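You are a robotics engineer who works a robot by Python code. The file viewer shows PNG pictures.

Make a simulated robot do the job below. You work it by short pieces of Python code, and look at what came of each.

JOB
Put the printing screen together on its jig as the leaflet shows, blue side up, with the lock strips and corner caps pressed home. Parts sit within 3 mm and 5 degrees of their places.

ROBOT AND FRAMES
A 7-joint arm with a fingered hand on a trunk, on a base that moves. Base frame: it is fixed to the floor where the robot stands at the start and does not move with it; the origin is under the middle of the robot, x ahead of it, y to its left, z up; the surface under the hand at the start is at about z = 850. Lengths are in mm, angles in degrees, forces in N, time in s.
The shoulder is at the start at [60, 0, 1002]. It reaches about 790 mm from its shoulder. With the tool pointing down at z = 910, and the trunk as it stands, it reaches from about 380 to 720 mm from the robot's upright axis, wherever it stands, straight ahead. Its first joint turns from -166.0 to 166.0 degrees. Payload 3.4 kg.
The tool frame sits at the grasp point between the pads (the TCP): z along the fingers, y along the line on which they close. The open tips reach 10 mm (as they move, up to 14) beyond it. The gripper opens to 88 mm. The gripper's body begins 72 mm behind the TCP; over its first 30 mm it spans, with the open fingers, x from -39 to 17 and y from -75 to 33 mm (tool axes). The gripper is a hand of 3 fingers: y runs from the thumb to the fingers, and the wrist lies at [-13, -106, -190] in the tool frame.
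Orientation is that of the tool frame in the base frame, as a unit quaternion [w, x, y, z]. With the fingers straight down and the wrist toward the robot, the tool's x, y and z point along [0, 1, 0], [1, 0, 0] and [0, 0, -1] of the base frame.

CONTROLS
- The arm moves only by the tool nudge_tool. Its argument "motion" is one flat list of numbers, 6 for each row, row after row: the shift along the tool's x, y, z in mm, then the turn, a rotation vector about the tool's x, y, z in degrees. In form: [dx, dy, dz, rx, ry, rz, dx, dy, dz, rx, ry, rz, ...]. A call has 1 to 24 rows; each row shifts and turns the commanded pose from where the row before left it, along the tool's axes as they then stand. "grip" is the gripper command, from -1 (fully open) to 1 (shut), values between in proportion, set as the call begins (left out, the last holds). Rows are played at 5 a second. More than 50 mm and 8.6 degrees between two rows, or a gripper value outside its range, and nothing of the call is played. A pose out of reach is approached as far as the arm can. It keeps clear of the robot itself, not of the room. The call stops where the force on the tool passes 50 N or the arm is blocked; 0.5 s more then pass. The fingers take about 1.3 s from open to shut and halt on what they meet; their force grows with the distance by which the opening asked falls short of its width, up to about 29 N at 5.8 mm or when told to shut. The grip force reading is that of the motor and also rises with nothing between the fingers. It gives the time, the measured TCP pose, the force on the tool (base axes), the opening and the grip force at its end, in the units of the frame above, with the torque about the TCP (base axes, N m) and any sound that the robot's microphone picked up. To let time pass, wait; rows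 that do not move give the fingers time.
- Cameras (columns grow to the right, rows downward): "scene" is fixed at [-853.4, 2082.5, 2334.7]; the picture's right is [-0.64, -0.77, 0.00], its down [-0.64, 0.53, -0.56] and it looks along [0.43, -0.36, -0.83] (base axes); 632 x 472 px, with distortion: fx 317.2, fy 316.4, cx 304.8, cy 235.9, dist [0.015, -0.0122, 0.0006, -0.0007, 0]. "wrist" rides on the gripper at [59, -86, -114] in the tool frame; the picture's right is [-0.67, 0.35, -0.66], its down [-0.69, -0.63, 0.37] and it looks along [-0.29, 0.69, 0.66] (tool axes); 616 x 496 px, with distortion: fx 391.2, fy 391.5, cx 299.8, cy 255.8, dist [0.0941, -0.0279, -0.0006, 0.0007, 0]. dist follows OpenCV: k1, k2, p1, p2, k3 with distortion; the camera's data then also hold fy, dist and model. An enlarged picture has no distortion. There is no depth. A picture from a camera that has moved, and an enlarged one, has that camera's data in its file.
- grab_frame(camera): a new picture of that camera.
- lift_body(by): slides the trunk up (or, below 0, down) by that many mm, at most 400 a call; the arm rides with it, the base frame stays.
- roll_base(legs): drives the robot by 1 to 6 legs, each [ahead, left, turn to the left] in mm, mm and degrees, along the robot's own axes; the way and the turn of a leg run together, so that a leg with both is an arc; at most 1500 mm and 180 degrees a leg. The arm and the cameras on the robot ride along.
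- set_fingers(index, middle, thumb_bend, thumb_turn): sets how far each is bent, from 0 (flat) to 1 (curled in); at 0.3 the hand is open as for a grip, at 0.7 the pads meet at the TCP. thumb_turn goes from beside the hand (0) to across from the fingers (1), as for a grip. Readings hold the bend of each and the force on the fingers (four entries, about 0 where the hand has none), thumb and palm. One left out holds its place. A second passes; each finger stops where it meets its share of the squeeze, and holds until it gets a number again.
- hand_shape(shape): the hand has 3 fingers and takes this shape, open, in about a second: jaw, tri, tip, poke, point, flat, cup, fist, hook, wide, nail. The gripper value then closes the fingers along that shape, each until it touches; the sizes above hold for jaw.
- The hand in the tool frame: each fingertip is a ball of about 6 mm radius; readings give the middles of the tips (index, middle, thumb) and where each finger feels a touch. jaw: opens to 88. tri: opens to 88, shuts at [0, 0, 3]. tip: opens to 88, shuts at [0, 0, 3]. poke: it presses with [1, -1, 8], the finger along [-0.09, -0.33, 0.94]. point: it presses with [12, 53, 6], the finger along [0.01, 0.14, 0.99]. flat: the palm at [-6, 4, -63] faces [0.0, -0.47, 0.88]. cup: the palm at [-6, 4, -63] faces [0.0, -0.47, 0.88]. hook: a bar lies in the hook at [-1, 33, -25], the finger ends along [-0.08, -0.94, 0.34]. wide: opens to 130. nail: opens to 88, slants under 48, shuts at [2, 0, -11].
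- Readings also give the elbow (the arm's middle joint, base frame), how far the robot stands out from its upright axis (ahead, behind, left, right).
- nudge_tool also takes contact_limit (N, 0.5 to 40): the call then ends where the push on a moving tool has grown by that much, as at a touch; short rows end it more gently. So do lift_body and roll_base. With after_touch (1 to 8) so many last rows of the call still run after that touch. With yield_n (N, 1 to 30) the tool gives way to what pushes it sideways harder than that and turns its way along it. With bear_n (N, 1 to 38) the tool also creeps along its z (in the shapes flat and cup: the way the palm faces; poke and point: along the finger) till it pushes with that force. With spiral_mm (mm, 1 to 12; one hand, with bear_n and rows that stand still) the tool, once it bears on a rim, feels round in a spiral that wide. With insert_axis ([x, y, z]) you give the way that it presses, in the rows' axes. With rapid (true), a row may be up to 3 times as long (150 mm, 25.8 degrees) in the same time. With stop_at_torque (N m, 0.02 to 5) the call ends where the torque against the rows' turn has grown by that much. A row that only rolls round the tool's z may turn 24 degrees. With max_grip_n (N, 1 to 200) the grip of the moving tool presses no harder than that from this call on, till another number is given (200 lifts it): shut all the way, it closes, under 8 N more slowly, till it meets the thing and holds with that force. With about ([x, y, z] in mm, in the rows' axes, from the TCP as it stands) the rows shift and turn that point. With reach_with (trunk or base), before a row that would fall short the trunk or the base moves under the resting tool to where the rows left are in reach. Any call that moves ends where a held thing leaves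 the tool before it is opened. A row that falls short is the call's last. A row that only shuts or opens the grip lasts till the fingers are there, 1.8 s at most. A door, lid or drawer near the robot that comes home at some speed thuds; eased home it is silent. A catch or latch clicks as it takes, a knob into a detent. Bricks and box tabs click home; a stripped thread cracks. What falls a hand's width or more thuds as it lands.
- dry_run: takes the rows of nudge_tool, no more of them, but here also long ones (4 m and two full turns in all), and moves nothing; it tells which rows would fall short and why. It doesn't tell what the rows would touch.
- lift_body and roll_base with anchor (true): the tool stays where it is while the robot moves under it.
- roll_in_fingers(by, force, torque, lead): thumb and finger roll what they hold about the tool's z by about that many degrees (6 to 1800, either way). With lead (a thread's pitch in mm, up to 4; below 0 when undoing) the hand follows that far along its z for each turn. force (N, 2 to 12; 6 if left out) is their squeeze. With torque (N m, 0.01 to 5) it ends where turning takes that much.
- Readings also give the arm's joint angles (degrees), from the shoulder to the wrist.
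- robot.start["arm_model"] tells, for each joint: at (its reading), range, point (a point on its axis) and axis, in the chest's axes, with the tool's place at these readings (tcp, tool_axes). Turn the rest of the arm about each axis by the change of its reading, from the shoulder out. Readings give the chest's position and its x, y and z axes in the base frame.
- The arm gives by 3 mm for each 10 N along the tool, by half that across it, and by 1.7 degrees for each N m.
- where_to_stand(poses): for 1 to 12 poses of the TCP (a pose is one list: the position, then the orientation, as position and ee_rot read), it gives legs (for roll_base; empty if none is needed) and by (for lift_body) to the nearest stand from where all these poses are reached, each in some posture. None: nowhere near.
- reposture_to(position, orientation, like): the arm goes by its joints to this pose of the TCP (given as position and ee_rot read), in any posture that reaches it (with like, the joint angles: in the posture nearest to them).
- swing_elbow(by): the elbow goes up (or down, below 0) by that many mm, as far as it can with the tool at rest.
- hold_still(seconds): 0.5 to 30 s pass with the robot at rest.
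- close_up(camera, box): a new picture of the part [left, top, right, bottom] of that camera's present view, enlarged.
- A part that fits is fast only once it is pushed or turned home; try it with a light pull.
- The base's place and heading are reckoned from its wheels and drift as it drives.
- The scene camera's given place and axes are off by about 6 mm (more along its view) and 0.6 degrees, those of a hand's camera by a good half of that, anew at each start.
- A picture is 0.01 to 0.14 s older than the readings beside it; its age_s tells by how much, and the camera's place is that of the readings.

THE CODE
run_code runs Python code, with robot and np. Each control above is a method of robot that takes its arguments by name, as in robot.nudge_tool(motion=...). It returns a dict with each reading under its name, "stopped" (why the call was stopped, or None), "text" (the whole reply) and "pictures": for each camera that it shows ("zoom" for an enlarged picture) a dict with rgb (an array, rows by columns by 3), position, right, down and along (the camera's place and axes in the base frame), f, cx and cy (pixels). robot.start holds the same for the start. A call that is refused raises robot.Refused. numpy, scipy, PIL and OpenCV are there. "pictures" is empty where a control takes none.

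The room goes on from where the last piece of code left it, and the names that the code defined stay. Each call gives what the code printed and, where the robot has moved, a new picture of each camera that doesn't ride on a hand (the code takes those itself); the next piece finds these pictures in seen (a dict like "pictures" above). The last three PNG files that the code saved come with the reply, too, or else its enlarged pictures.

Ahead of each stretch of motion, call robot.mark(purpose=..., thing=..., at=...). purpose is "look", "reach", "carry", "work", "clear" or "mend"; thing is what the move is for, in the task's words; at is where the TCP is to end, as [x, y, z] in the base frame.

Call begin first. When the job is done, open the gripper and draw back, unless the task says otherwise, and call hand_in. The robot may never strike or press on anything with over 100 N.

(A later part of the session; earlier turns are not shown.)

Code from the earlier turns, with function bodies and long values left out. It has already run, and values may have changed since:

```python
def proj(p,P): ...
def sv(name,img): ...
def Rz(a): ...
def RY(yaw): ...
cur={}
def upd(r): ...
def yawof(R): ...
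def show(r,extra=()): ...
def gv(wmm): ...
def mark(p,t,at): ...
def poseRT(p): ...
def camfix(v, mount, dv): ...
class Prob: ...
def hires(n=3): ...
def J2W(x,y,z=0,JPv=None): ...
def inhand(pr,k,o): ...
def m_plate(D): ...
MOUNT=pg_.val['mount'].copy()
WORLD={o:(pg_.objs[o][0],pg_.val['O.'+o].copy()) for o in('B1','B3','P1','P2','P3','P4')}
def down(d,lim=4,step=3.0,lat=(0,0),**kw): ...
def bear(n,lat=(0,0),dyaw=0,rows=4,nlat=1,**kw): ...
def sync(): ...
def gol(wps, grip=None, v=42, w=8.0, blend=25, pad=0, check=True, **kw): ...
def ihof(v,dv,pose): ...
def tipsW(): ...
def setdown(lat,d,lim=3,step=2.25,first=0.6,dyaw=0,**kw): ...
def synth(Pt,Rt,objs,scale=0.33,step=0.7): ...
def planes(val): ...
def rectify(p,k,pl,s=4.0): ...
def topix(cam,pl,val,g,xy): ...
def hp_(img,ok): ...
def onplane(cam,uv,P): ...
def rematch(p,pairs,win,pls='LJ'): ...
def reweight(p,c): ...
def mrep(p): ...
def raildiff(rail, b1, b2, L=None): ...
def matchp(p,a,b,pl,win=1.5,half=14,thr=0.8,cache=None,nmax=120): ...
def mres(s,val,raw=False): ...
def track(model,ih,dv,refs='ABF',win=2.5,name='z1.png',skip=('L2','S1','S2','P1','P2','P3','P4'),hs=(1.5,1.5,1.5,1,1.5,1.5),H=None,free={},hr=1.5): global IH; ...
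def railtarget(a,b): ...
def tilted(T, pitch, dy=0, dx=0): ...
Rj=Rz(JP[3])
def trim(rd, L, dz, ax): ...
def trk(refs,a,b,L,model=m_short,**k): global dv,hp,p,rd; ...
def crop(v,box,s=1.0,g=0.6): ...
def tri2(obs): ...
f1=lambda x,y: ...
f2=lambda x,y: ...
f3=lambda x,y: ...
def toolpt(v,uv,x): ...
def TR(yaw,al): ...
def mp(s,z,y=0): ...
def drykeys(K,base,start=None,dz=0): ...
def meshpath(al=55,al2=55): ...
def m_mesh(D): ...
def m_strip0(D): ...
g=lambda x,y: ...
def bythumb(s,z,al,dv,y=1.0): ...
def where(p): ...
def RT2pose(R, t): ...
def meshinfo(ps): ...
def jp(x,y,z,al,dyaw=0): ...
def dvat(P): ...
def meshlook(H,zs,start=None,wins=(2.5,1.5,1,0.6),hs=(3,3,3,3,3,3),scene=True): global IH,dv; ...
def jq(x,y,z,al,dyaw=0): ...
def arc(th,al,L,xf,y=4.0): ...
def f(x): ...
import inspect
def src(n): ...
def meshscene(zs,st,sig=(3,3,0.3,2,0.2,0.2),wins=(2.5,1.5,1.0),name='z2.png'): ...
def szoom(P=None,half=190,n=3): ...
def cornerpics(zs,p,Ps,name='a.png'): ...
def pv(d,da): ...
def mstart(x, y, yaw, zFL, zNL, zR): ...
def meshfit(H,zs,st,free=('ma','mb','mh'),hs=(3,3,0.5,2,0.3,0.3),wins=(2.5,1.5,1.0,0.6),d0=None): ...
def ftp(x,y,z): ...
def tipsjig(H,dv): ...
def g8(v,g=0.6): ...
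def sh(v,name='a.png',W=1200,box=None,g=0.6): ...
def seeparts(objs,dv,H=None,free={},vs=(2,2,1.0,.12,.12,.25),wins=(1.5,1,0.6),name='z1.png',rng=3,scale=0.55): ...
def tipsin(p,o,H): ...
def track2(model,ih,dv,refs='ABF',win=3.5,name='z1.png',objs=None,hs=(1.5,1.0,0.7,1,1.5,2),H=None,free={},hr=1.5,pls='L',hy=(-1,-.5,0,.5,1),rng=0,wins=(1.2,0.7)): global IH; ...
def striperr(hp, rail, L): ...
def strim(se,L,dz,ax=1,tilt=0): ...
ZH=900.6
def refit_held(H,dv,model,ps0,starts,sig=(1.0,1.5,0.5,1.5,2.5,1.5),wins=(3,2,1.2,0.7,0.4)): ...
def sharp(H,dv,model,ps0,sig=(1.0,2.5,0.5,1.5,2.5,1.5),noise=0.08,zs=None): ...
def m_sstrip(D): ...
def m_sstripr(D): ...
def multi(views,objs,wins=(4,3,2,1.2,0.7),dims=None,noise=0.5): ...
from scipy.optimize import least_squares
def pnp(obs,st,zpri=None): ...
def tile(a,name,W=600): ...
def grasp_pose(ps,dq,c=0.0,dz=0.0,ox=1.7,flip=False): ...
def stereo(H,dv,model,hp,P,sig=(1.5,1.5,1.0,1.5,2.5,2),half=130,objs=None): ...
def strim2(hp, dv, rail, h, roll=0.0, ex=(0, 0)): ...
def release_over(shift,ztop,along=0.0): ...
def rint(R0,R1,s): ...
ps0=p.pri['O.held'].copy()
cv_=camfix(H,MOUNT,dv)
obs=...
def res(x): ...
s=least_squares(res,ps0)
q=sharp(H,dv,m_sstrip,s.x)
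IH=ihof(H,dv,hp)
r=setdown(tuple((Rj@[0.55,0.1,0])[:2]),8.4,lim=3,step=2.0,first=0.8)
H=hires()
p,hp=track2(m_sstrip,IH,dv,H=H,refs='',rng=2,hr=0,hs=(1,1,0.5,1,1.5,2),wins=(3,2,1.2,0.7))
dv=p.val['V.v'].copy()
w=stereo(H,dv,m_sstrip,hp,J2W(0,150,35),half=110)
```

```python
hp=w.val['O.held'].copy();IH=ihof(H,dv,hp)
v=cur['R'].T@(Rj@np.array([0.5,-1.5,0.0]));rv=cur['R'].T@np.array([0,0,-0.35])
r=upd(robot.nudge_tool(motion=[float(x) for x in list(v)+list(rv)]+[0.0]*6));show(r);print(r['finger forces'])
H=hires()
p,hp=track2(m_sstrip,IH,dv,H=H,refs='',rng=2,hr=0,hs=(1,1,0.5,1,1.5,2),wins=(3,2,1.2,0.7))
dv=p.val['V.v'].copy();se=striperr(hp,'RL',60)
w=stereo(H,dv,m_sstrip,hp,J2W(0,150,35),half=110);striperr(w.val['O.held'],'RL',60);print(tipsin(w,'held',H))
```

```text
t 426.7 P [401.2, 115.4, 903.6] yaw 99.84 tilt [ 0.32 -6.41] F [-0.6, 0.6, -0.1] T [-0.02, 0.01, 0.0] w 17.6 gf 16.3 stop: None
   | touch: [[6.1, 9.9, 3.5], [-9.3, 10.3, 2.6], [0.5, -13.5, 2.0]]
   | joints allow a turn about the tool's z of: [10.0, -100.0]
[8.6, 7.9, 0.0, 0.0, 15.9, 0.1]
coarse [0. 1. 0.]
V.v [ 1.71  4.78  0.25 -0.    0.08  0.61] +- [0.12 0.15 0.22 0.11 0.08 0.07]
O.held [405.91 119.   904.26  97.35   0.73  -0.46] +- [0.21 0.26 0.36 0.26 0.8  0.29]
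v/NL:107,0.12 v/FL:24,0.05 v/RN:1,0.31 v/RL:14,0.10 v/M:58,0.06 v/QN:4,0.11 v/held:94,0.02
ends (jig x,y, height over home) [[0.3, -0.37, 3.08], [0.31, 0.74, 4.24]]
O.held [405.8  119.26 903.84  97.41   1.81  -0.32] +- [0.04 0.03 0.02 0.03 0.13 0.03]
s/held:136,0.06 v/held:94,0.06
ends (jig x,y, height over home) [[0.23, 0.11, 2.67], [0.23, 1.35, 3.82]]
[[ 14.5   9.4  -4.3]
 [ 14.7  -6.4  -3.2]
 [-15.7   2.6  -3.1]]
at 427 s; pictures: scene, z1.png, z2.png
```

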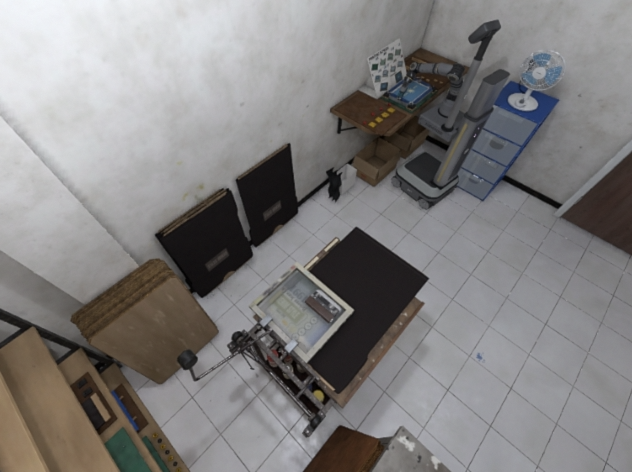

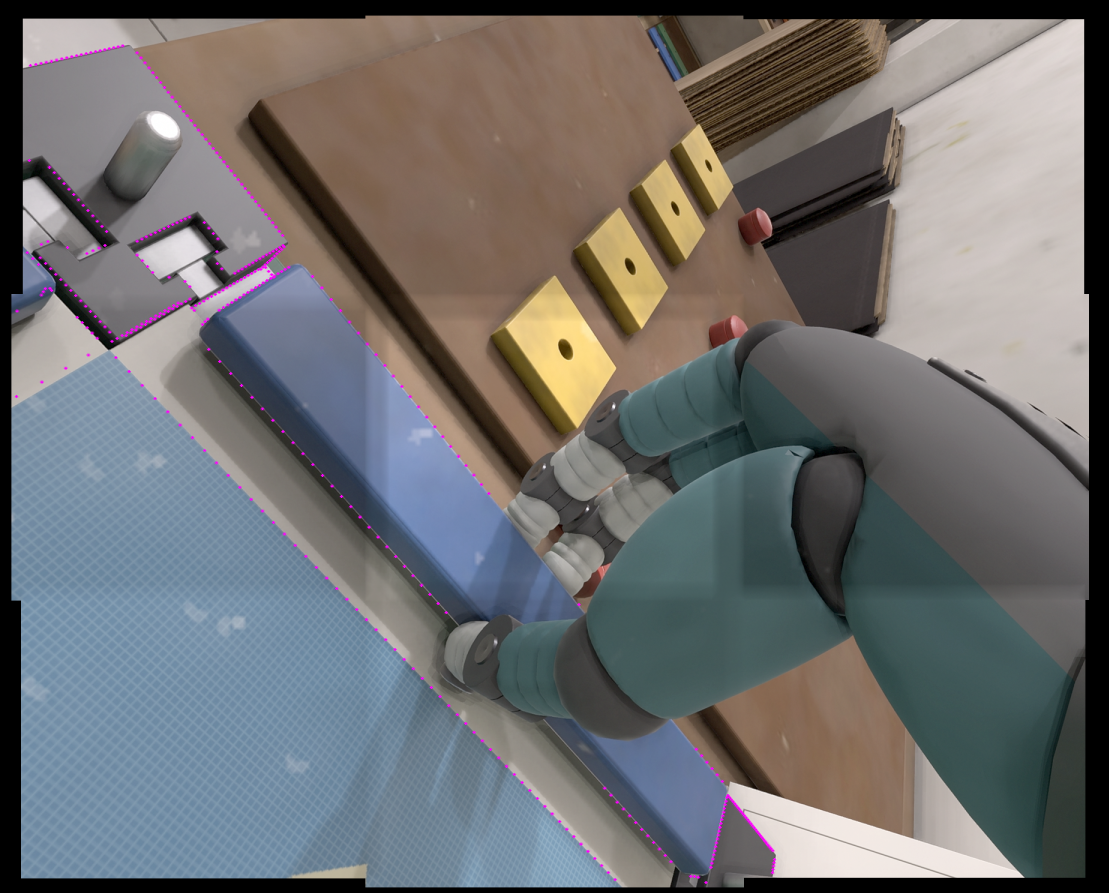

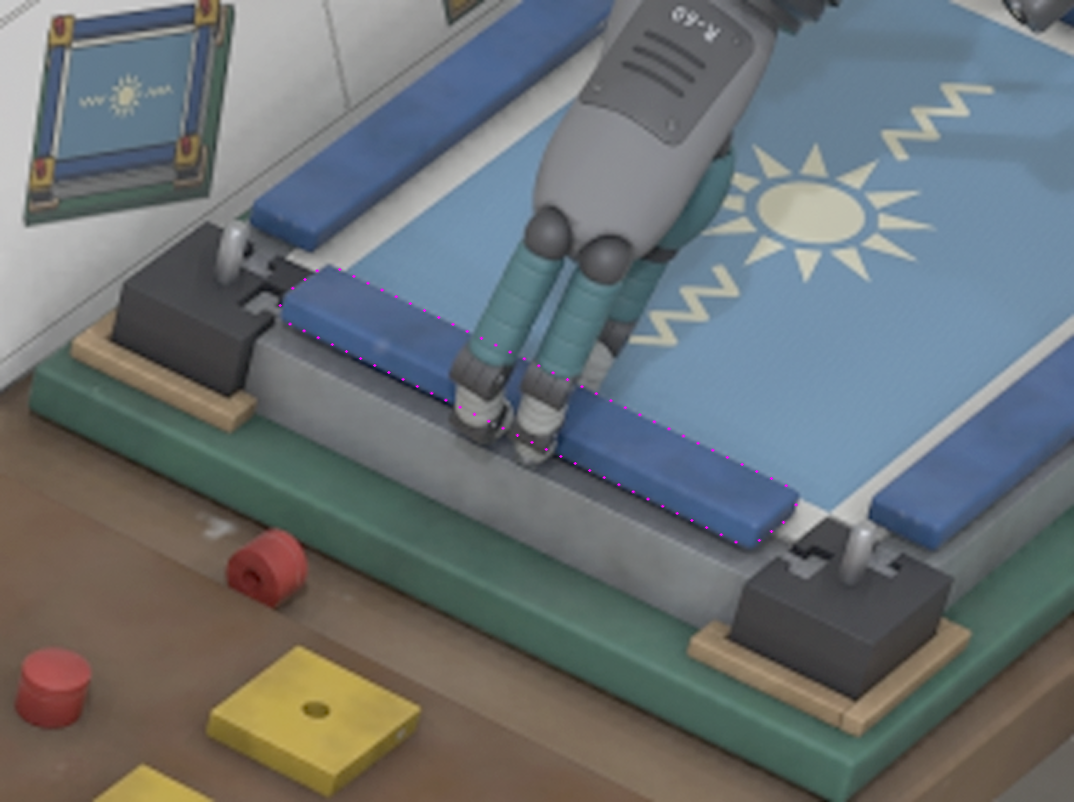

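```python
hp=w.val['O.held'].copy();IH=ihof(H,dv,hp)
v=cur['R'].T@(Rj@np.array([0.0,-0.55,-0.2]));rv=cur['R'].T@np.array([0,0,-0.6])
r=upd(robot.nudge_tool(motion=[float(x) for x in list(v)+list(rv)]+[0.0]*6));show(r);print(r['finger forces'])
H=hires()
p,hp=track2(m_sstrip,IH,dv,H=H,refs='',rng=2,hr=0,hs=(1,1,0.5,1,1.5,2),wins=(3,2,1.2,0.7))
dv=p.val['V.v'].copy();se=striperr(hp,'RL',60)
w=stereo(H,dv,m_sstrip,hp,J2W(0,150,35),half=110);striperr(w.val['O.held'],'RL',60);print(tipsin(w,'held',H))
```

```text
t 427.3 P [401.2, 114.2, 903.1] yaw 98.81 tilt [ 0.27 -6.54] F [-1.7, 1.5, 0.8] T [0.0, 0.01, -0.02] w 17.7 gf 16.4 stop: None
   | touch: [[5.7, 9.8, 3.1], [-9.7, 10.1, 3.2], [0.3, -13.2, 2.4]]
   | joints allow a turn about the tool's z of: [10.0, -100.0]
[8.7, 8.2, 0.1, 0.0, 16.0, 0.1]
coarse [ 0.25 -0.75  0.  ]
V.v [ 1.69  5.38  0.37 -0.01  0.18  0.58] +- [0.11 0.12 0.16 0.11 0.07 0.07]
O.held [405.78 118.91 903.69  96.89   1.47  -0.66] +- [0.21 0.26 0.37 0.25 0.9  0.29]
v/NL:105,0.12 v/FL:29,0.05 v/RN:3,0.07 v/RL:14,0.14 v/M:64,0.07 v/QN:2,0.23 v/held:93,0.03
ends (jig x,y, height over home) [[0.24, 0.23, 2.22], [0.23, 0.36, 3.97]]
O.held [405.84 118.76 903.9   97.19   1.7   -0.27] +- [0.04 0.03 0.02 0.03 0.13 0.03]
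s/held:134,0.07 v/held:94,0.06
ends (jig x,y, height over home) [[0.19, -0.19, 2.8], [0.19, 0.58, 3.81]]
[[ 14.5   9.3  -4.5]
 [ 14.6  -6.5  -3.4]
 [-15.5   1.6  -2.2]]
at 427 s; pictures: scene, z1.png, z2.png
```

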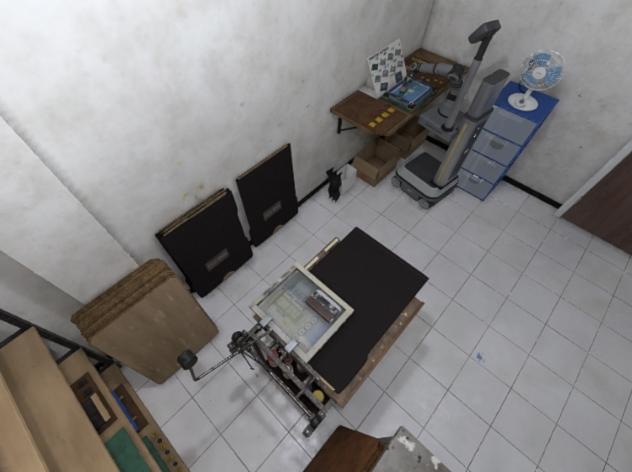

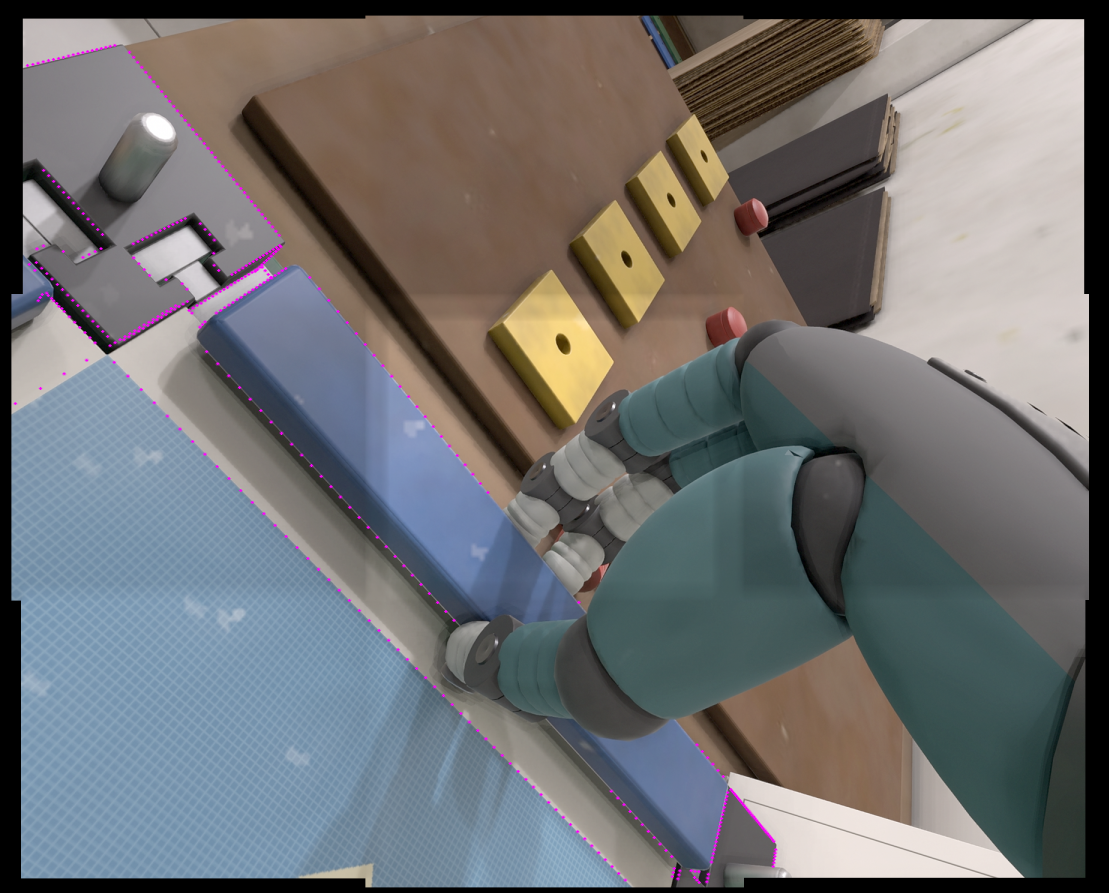

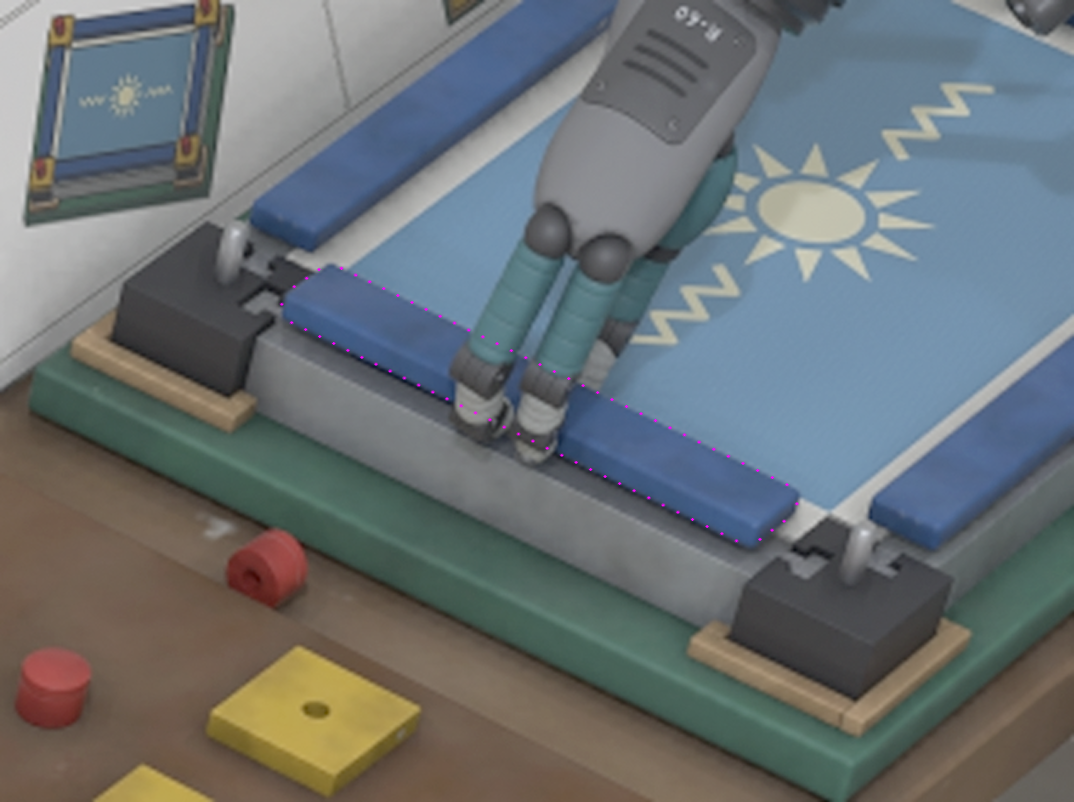

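```python
WORLD['QL']=(m_sstrip,np.r_[WORLD['RL'][1][:2],ZH+1.8,WORLD['RL'][1][3]+180,0,0])
r=release_over(23.8,916.5,along=-1.0)
H=hires()
p,_=track2(None,None,dv,H=H,refs='',rng=2.5,free={'QL':(0.5,0.5,3,0.5,2,2)},wins=(3,2,1.2,0.7))
dv=p.val['V.v'].copy();hp=p.val['O.QL'].copy();se=striperr(hp,'RL',60)
print(tipsin(p,'QL',H))
```

```text
t 430.0 P [404.9, 90.2, 916.9] yaw 99.06 tilt [ 0.02 -0.23] F [-0.1, 0.3, -0.5] T [0.03, -0.01, -0.04] w 33.2 gf 0.1 stop: None
   | joints allow a turn about the tool's z of: [20.0, -90.0]
[[4.9, 23.4, 3.3], [-10.2, 22.3, 4.5], [-0.3, -23.7, 3.0]]
coarse [-0.25 -0.5   0.  ]
V.v [ 2.17  5.89  0.38 -0.01  0.21  0.56] +- [0.14 0.1  0.11 0.1  0.07 0.06]
O.QL [405.56 118.93 902.24  97.05   0.62  -0.12] +- [0.25 0.3  0.39 0.32 0.95 0.34]
v/NL:125,0.10 v/FL:73,0.06 v/RN:2,0.08 v/RL:13,0.07 v/M:58,0.09 v/QF:5,0.04 v/QN:18,0.33 v/QL:89,0.02
ends (jig x,y, height over home) [[-0.14, -0.09, 1.43], [-0.14, 0.38, 1.85]]
[[  0.6   7.5  12. ]
 [  0.1  -7.6  10.8]
 [-46.3   0.3  12.7]]
at 430 s; pictures: scene, z1.png
```

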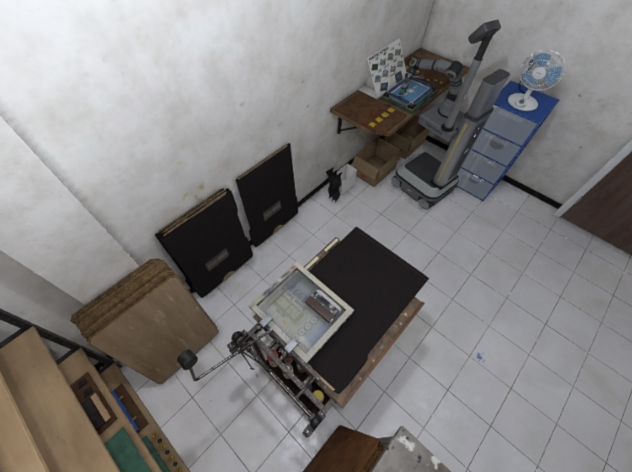

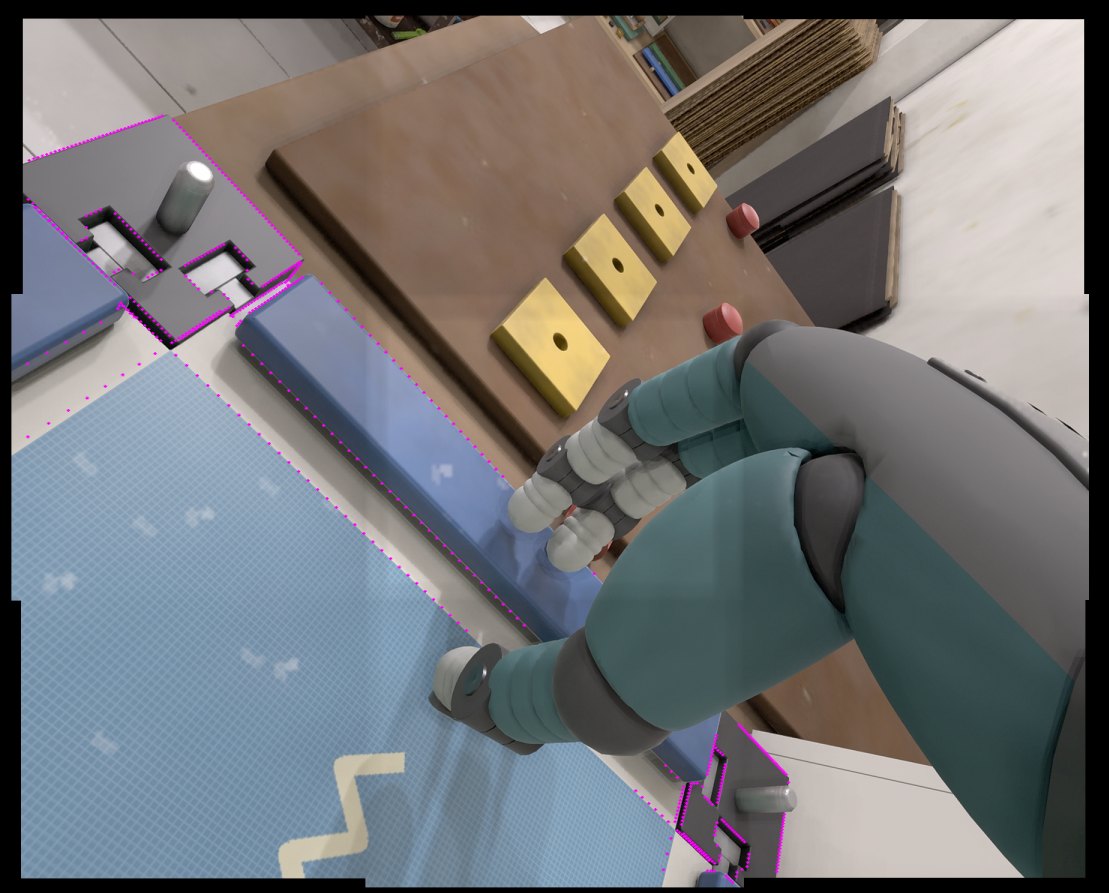

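```python
HL4=H;dvL4=dv.copy()
r=down(2.5,lim=3,step=2.5,lat=tuple((Rj@[0,-1.4,0])[:2]))
r=bear(20,rows=7);print(r['finger forces'],r['fingertips'])
H=hires();HL5=H
p,_=track2(None,None,dv,H=H,refs='',rng=2.5,free={'QL':(0.5,0.5,3,0.5,2,2),'M':(1.5,0.5,0.3,0.2,0,0),'QN':(0.3,0.5,1,0.1,0.4,1)},wins=(3,2,1.2,0.7))
dv=p.val['V.v'].copy();dvL5=dv.copy();hp=p.val['O.QL'].copy();se=striperr(hp,'RL',60)
print(tipsin(p,'QL',H))
```

```text
t 430.9 P [404.8, 88.5, 912.9] yaw 99.06 tilt [-0.1  -0.24] F [0.9, 0.2, 1.1] T [0.03, -0.04, -0.02] w 33.2 gf 0.1 stop: None
   | joints allow a turn about the tool's z of: [20.0, -90.0]
t 433.1 P [405.5, 88.6, 910.8] yaw 98.72 tilt [0.91 0.18] F [1.4, 0.4, 20.9] T [0.44, 0.19, -0.04] w 32.9 gf 0.0 stop: None
   | mean force: [1.3, 1.34, 17.22]
   | touch: [[8.3, 23.8, 9.6], [-7.0, 20.0, 9.2], -]
   | joints allow a turn about the tool's z of: [20.0, -90.0]
   | heard: snap
[17.3, 3.1, 0.0, 0.1, 0.0, 0.0] [[5.6, 22.1, 3.8], [-8.4, 21.7, 3.5], [-0.3, -23.7, 3.0]]
coarse [ 0.25 -0.5   0.  ]
V.v [2.39 5.9  1.08 0.04 0.18 0.6 ] +- [0.15 0.14 0.11 0.11 0.07 0.07]
O.M [424.27 -30.44 892.11   7.37   0.07  -0.1 ] +- [0.24 0.18 0.19 0.08 0.   0.  ]
O.QN [314.93 -43.47 900.96   7.39   0.1    0.16] +- [0.24 0.38 0.74 0.09 0.33 0.91]
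O.QL [405.59 118.99 901.22  97.09   0.53  -0.11] +- [0.25 0.32 0.37 0.35 0.93 0.33]
v/NL:123,0.10 v/FL:83,0.10 v/RN:2,0.15 v/RL:12,0.06 v/M:87,0.04 v/QF:3,0.32 v/QN:20,0.06 v/QL:89,0.02
ends (jig x,y, height over home) [[-0.11, -0.1, 0.44], [-0.11, 0.47, 0.8]]
[[ -2.7   7.4   7.5]
 [ -2.5  -6.6   7.7]
 [-48.2  -0.3   7.8]]
at 433 s; pictures: scene, z1.png
```

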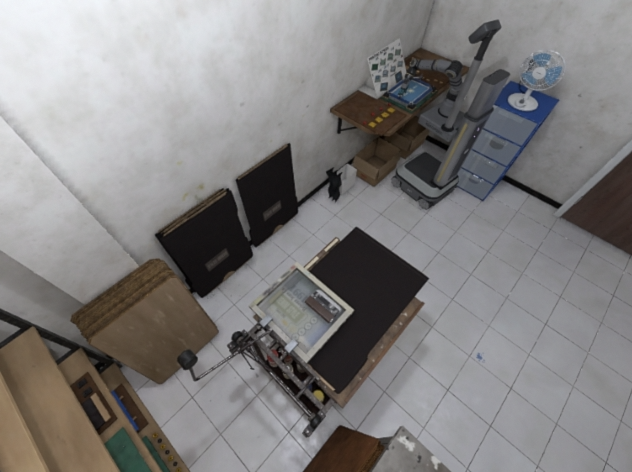

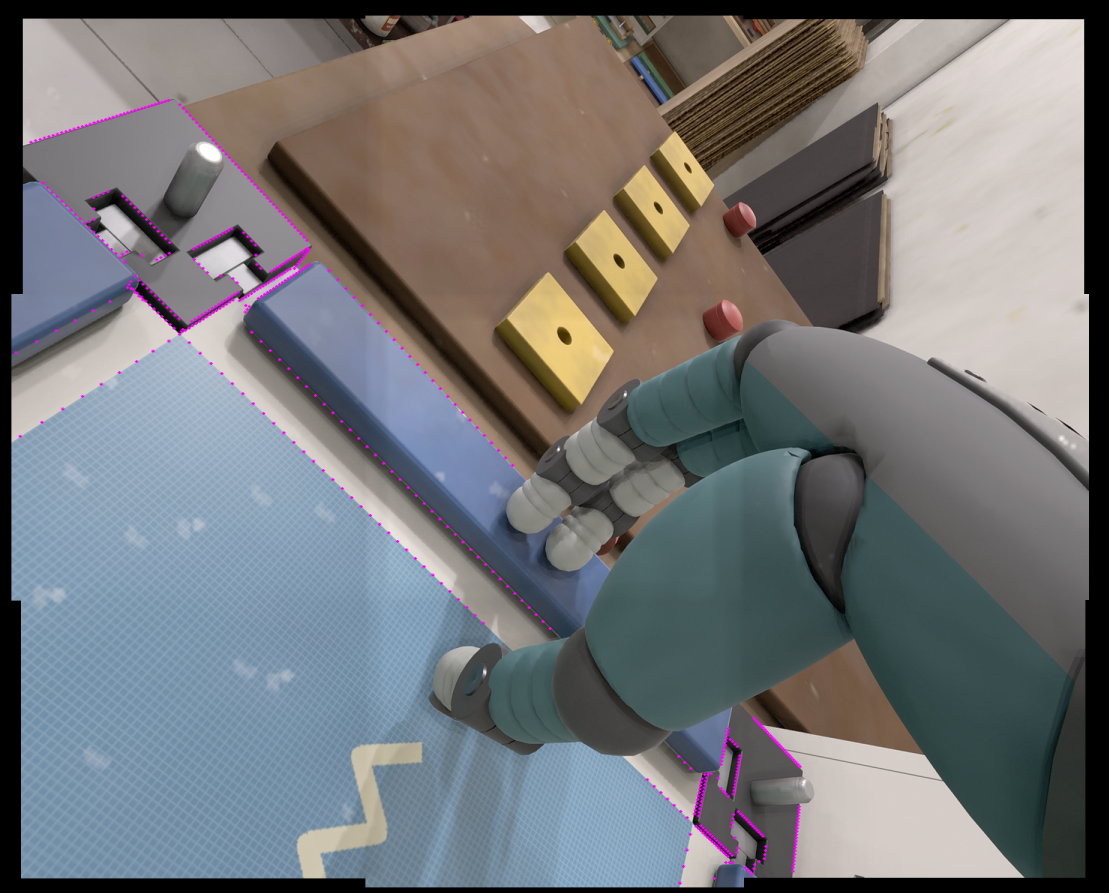

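```python
WORLD['QL']=(m_sstrip,np.r_[WORLD['RL'][1][:2],901.1,WORLD['RL'][1][3]+180,0,0])
for k in('QF','QN','QR'):WORLD[k][1][2]=901.05
WORLD['M']=(m_mesh,p.val['O.M'].copy())
P0=cur['P'].copy();R0=RY(yawof(cur['R']))
dq=np.array([1.0,5.8,0.2,0,0,0.55])
Pq,Rq=grasp_pose(WORLD['P1'][1],dq,dz=42,ox=1.7)
mark('reach','yellow plate',Pq-[0,0,38])
W=[(P0+[0,0,10],R0),(P0+[-3,18,24],Rz(-8)@R0),(Pq+[2,-25,22],rint(R0,Rq,0.9)),(Pq,Rq)]
r=gol(W,grip=gv(56),v=30,w=8.4,blend=12)
HP0=hires()
r=upd(robot.roll_base(legs=[[-144,199,0]],anchor=True));show(r);print(r['robot x, y, heading'],r['chest position'],r['joint angles'])
H=hires();HP1=H;sh(H,'a.png')
```

```text
t 437.0 P [375.8, 236.0, 908.7] yaw 6.49 tilt [-0.25  0.07] F [-0.4, 0.5, 0.1] T [-0.01, 0.05, -0.01] w 56.2 gf 0.0 stop: None
   | joints allow a turn about the tool's z of: [10.0, -40.0]
   aim [374.44 234.41 907.59] rows 13 joints [66.0, -22.4, 126.5, 103.0, -18.6, 43.8, 69.0]
t 442.5 P [377.1, 230.0, 908.3] yaw 6.73 tilt [-0.17  0.15] F [-0.4, -0.2, -1.1] T [0.02, 0.01, -0.02] w 56.2 gf 0.1 stop: None
[-74.8, 50.7, -1.6] [-76.4, 49.7, 972.3] [84.1, -6.3, 111.7, 118.4, -16.2, 25.5, 33.8]
at 442 s; pictures: scene, a.png
```

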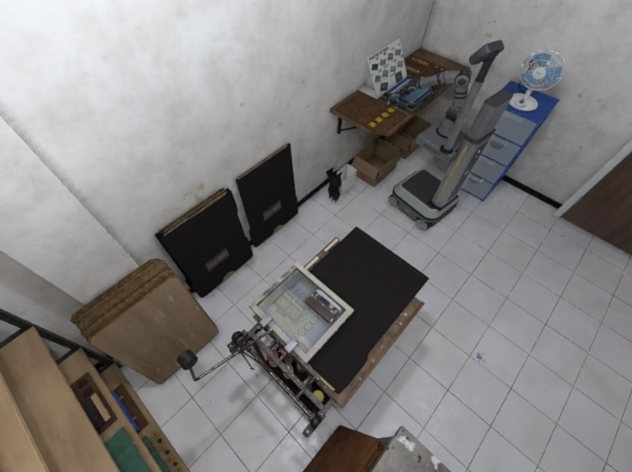

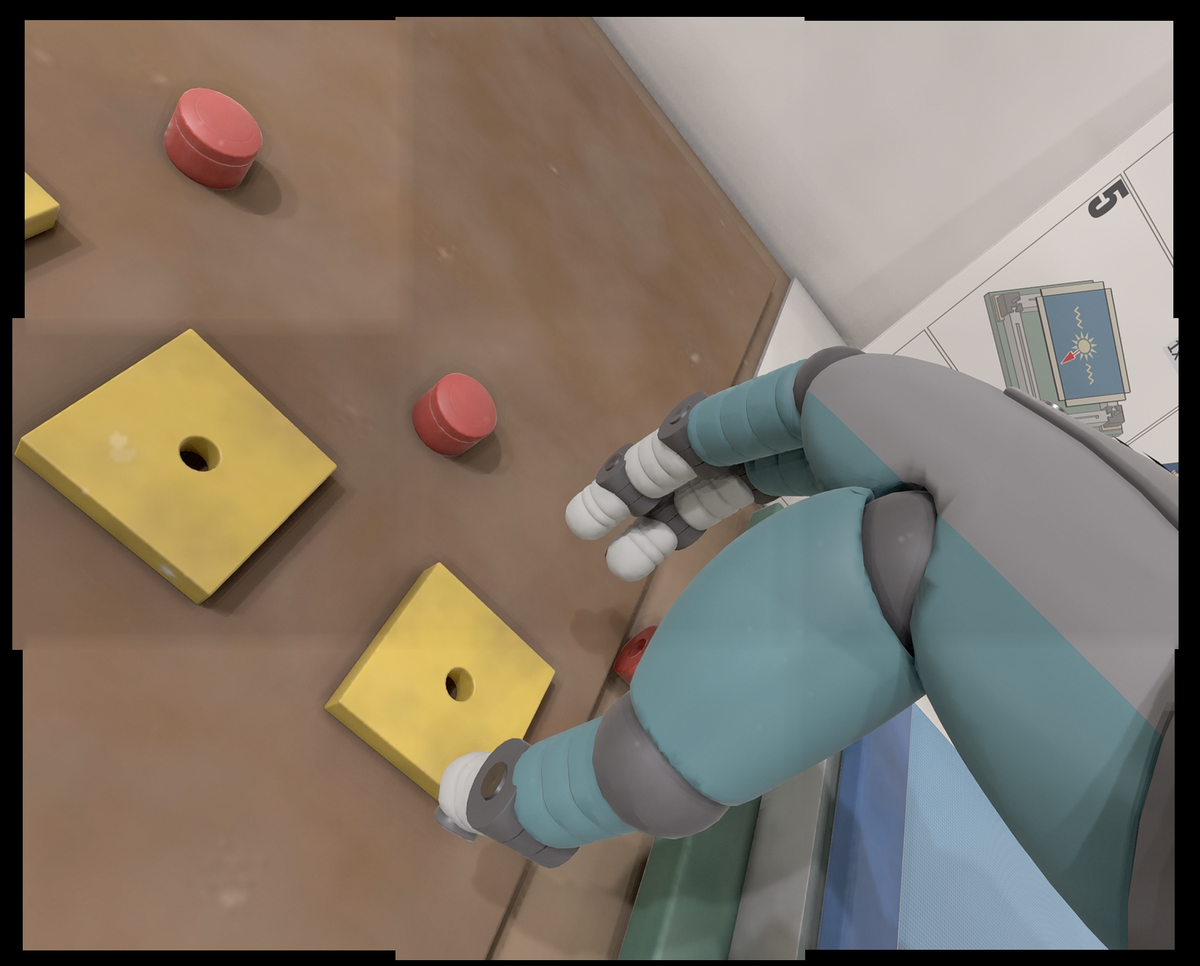

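```python
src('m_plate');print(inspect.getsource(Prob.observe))
p,H=seeparts(['P1','P2','P3','J','RL','QL','M'],np.array([0,5,0.2,0,0,0.55]),H=H,vs=(4,4,0.7,.12,.12,.3),rng=8,free={'P3':(0.5,0.5,0.1,0.3,0,0)},wins=(2.5,1.5,1,0.6));print(tipsin(p,'P1',H))
dv=p.val['V.v'].copy();dvP1=dv.copy()
```

```text
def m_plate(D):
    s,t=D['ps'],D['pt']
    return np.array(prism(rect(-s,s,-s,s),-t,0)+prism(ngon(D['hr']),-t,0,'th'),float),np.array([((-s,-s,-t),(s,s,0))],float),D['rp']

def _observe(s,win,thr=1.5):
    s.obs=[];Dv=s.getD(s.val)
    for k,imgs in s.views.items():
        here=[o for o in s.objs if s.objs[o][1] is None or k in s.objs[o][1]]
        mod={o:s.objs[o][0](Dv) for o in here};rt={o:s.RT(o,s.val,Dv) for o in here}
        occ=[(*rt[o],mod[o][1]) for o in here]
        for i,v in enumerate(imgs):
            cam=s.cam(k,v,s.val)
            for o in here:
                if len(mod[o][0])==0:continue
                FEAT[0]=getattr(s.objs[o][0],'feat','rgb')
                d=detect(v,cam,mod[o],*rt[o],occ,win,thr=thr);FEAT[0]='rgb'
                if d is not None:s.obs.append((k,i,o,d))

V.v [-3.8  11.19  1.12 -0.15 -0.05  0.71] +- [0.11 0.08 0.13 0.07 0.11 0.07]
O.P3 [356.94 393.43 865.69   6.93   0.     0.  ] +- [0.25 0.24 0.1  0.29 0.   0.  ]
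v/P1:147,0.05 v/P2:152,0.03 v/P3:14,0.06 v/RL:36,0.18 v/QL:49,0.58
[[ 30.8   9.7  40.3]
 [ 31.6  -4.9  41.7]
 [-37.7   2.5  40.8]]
at 442 s; pictures: z1.png
```

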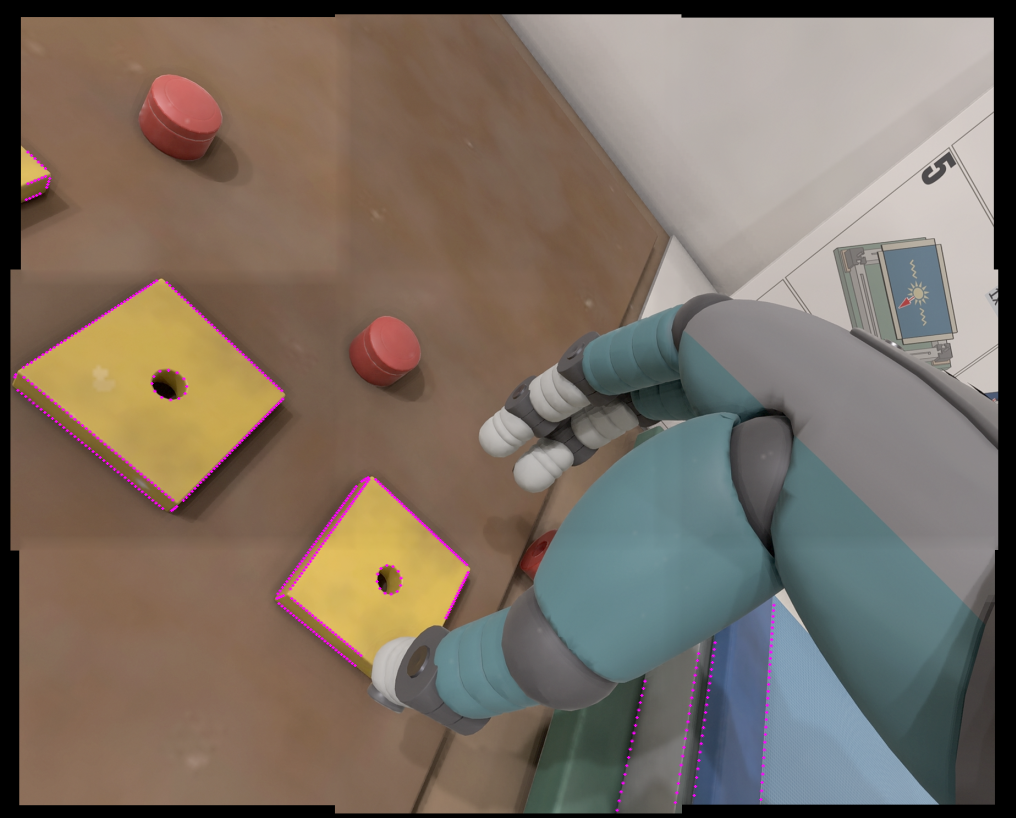

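```python
Pq,Rq=grasp_pose(WORLD['P1'][1],dv,dz=6.0,ox=1.5)
print(Pq,sync()[0],cur['P'])
mark('reach','yellow plate',Pq-[0,0,3])
r=gol([(Pq+[0,0,12],Rq),(Pq,Rq)],v=12,w=3,blend=8)
p,H=seeparts(['P1','P2'],dv,vs=(1.5,1.5,1,.12,.12,.15),rng=2.5);print(tipsin(p,'P1',H));dv=p.val['V.v'].copy()
```

```text
[379.27 228.82 870.67] [376.47 229.75 909.05] [377.1 230.  908.3]
t 444.0 P [379.6, 228.3, 870.7] yaw 6.16 tilt [-0.17  0.15] F [-0.6, -0.7, 0.4] T [0.02, -0.01, -0.02] w 56.2 gf 0.0 stop: None
   | joints allow a turn about the tool's z of: [160.0, -10.0]
   aim [379.27 228.82 870.67] rows 5 joints [93.0, -13.5, 119.0, 121.2, -5.5, 17.6, 27.2]
V.v [-4.53 11.55 -0.4  -0.14 -0.03  0.75] +- [0.13 0.05 0.17 0.1  0.11 0.08]
v/P1:121,0.03 v/P2:153,0.03
[[ 32.5   7.9   0.7]
 [ 33.3  -6.7   2. ]
 [-36.    1.2   1.2]]
at 444 s; pictures: scene, z1.png
```

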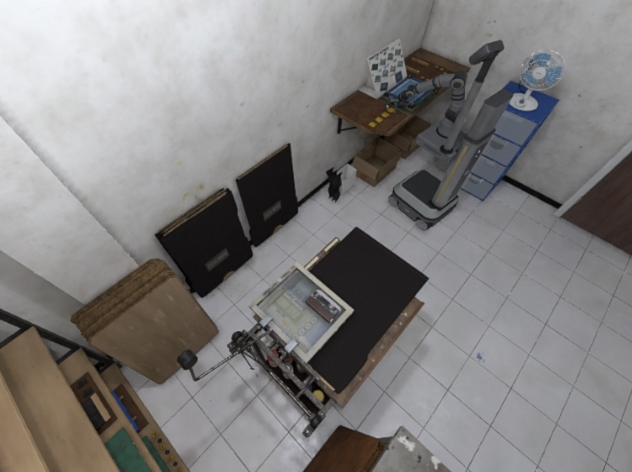

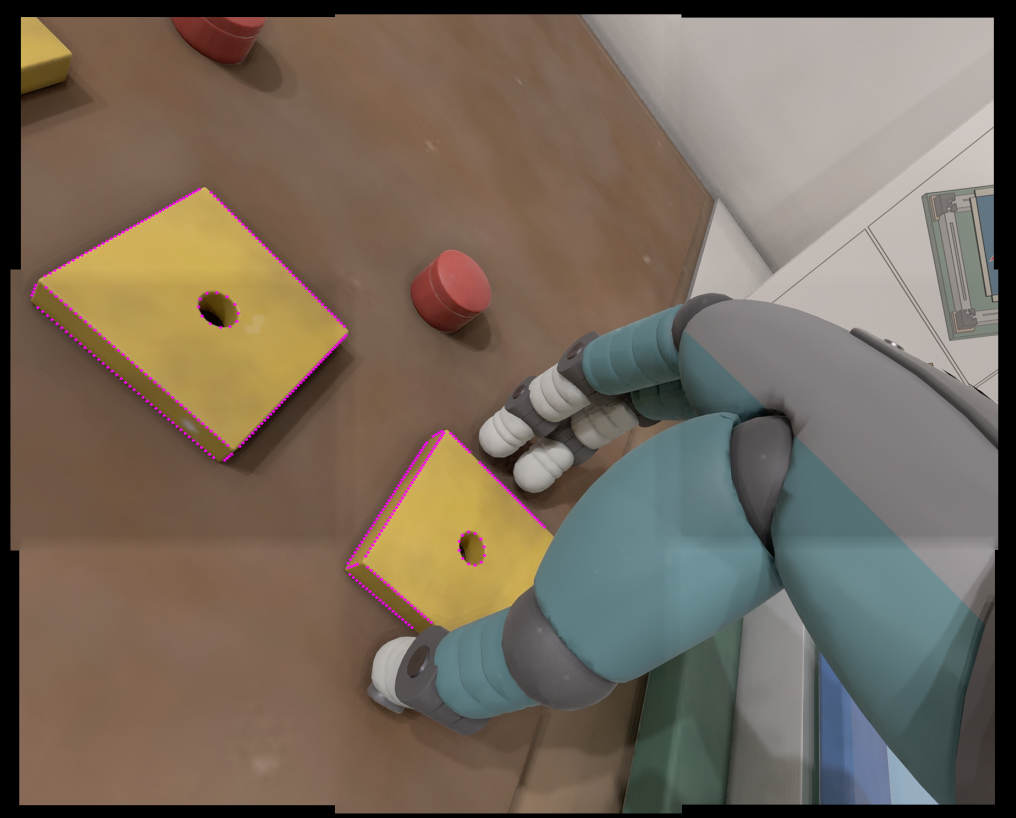

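```python
r=upd(robot.nudge_tool(motion=[0,1.3,0.8,0,0,0]+[0.0]*6*2,bear_n=3));show(r);print(r['finger forces'],r['fingertips'])
r=upd(robot.nudge_tool(motion=[0.0]*6*4,grip=1.0,max_grip_n=10,bear_n=3));show(r,('finger forces','fingertips'))
p,H=seeparts(['P1','P2'],dv,free={'P1':(1.5,1.5,0.5,2,2,2)},vs=(1,1,1,.12,.12,.15),rng=2,wins=(2.5,1.5,1,0.6));print(tipsin(p,'P1',H));dv=p.val['V.v'].copy()
```

```text
t 445.2 P [380.5, 228.1, 869.6] yaw 6.16 tilt [-0.07 -0.25] F [-0.7, -0.5, 4.8] T [-0.04, -0.16, -0.03] w 55.8 gf 0.0 stop: None
   | mean force: [-0.53, -0.55, 3.39]
   | touch: [-, [-8.2, 33.2, 9.6], [3.2, -39.1, 8.5]]
   | joints allow a turn about the tool's z of: [160.0, -10.0]
[0.0, 4.9, 0.0, 0.0, 0.5, 0.0] [[5.7, 34.7, 3.7], [-8.8, 32.8, 2.4], [-0.3, -35.4, 3.2]]
t 446.7 P [379.0, 229.0, 868.4] yaw 6.16 tilt [-0.16 -0.01] F [-0.3, 0.1, 3.3] T [0.01, 0.06, 0.01] w 39.4 gf 10.2 stop: None
   | mean force: [-0.18, 0.25, 3.65]
   | finger forces: [6.6, 2.3, 0.1, 0.0, 10.7, 0.0]
   | fingertips: [[4.4, 22.7, 2.7], [-8.9, 24.2, 3.2], [-0.7, -27.4, 2.0]]
   | touch: [[5.0, 20.1, 4.1], [-9.0, 19.8, 3.6], [0.8, -26.0, 3.7]]
   | joints allow a turn about the tool's z of: [160.0, -10.0]
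V.v [-2.92 11.08  0.39 -0.12 -0.02  0.72] +- [0.22 0.08 0.28 0.11 0.11 0.12]
O.P1 [375.45 238.1  865.84   7.48  -0.06  -0.27] +- [0.38 0.19 0.44 0.35 0.71 0.61]
v/P1:95,0.02 v/P2:153,0.02
[[ 24.    6.    0.3]
 [ 25.4  -7.3  -0.1]
 [-26.1   1.4   1.3]]
at 447 s; pictures: scene, z1.png
```

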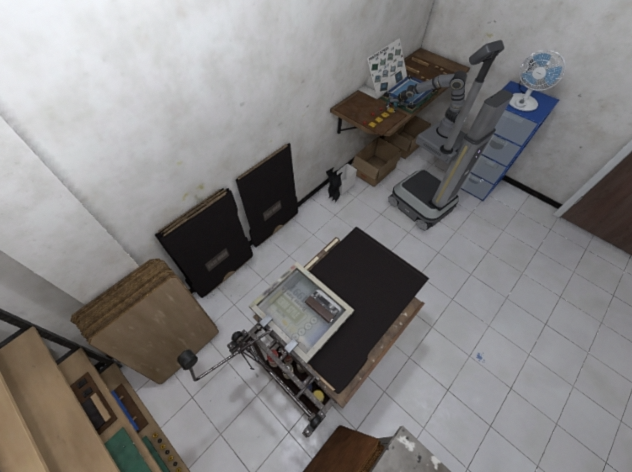

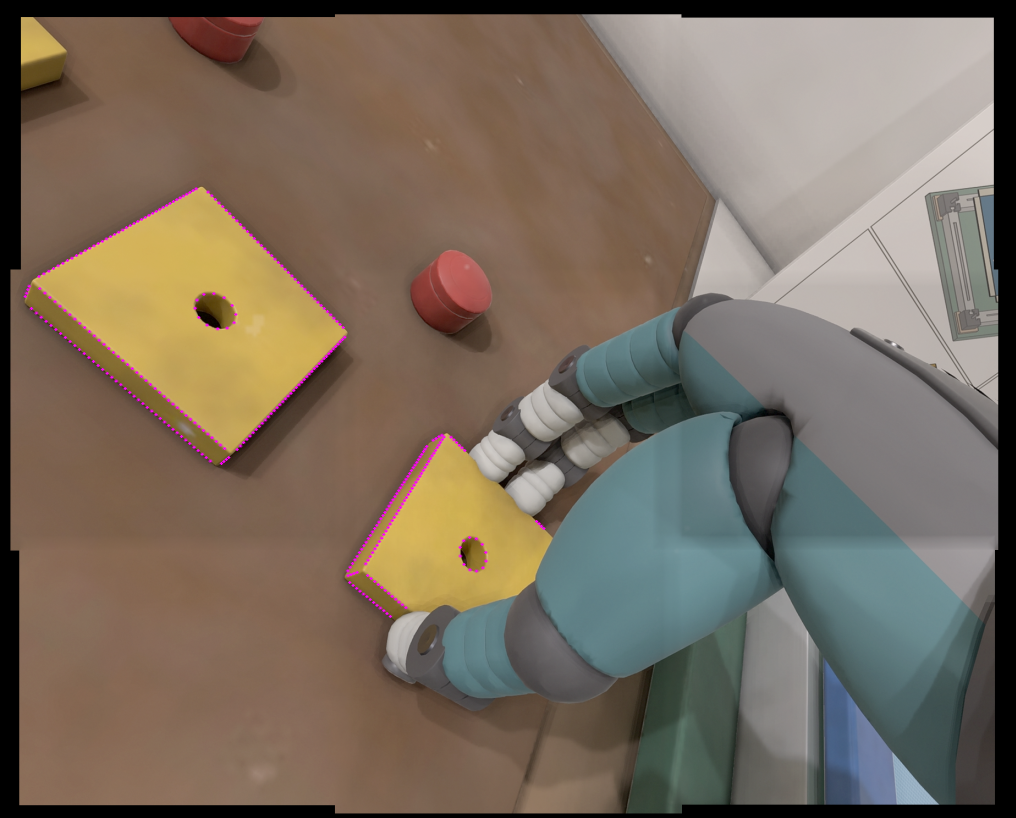

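```python
IH=inhand(p,'v','P1');IHp=IH
mark('carry','yellow plate',np.r_[WORLD['FR'][1][:2]-dv[:2],905])
r=upd(robot.nudge_tool(motion=[0,0,-5,0,0,0,0,0,-8,0,0,0,0,0,-8,0,0,0]));show(r,('finger forces','fingertips'))
H=hires();P1_=WORLD.pop('P1')
p,hp=track2(m_plate,IH,dv,H=H,refs='',objs=['P2'],rng=2,hs=(1,1,1,2,3,3),wins=(2.5,1.5,1,0.7))
dv=p.val['V.v'].copy();print(tipsin(p,'held',H))
```

```text
t 447.9 P [380.4, 229.0, 887.1] yaw 6.16 tilt [-0.25  0.07] F [-0.3, -0.1, -0.6] T [0.01, 0.0, 0.01] w 38.6 gf 10.2 stop: None
   | finger forces: [6.3, 3.2, 0.1, 0.1, 9.5, 0.1]
   | fingertips: [[4.4, 22.7, 2.7], [-8.9, 24.2, 3.2], [-0.7, -27.4, 2.0]]
   | touch: [[5.4, 20.6, 2.8], [-8.6, 19.9, 3.7], [0.0, -24.1, 2.6]]
   | joints allow a turn about the tool's z of: [140.0, -10.0]
coarse [ 0.75 -0.75  0.  ]
V.v [-4.04 11.81  0.97 -0.08 -0.02  0.76] +- [0.22 0.1  0.29 0.11 0.11 0.12]
O.held [375.28 238.5  884.67   7.11   0.55  -0.43] +- [0.5  0.22 0.68 0.37 0.82 0.73]
v/P2:151,0.04 v/held:94,0.02
[[ 24.    6.4   0.5]
 [ 25.4  -6.9   0.2]
 [-26.1   1.5   1.8]]
at 448 s; pictures: scene, z1.png
```

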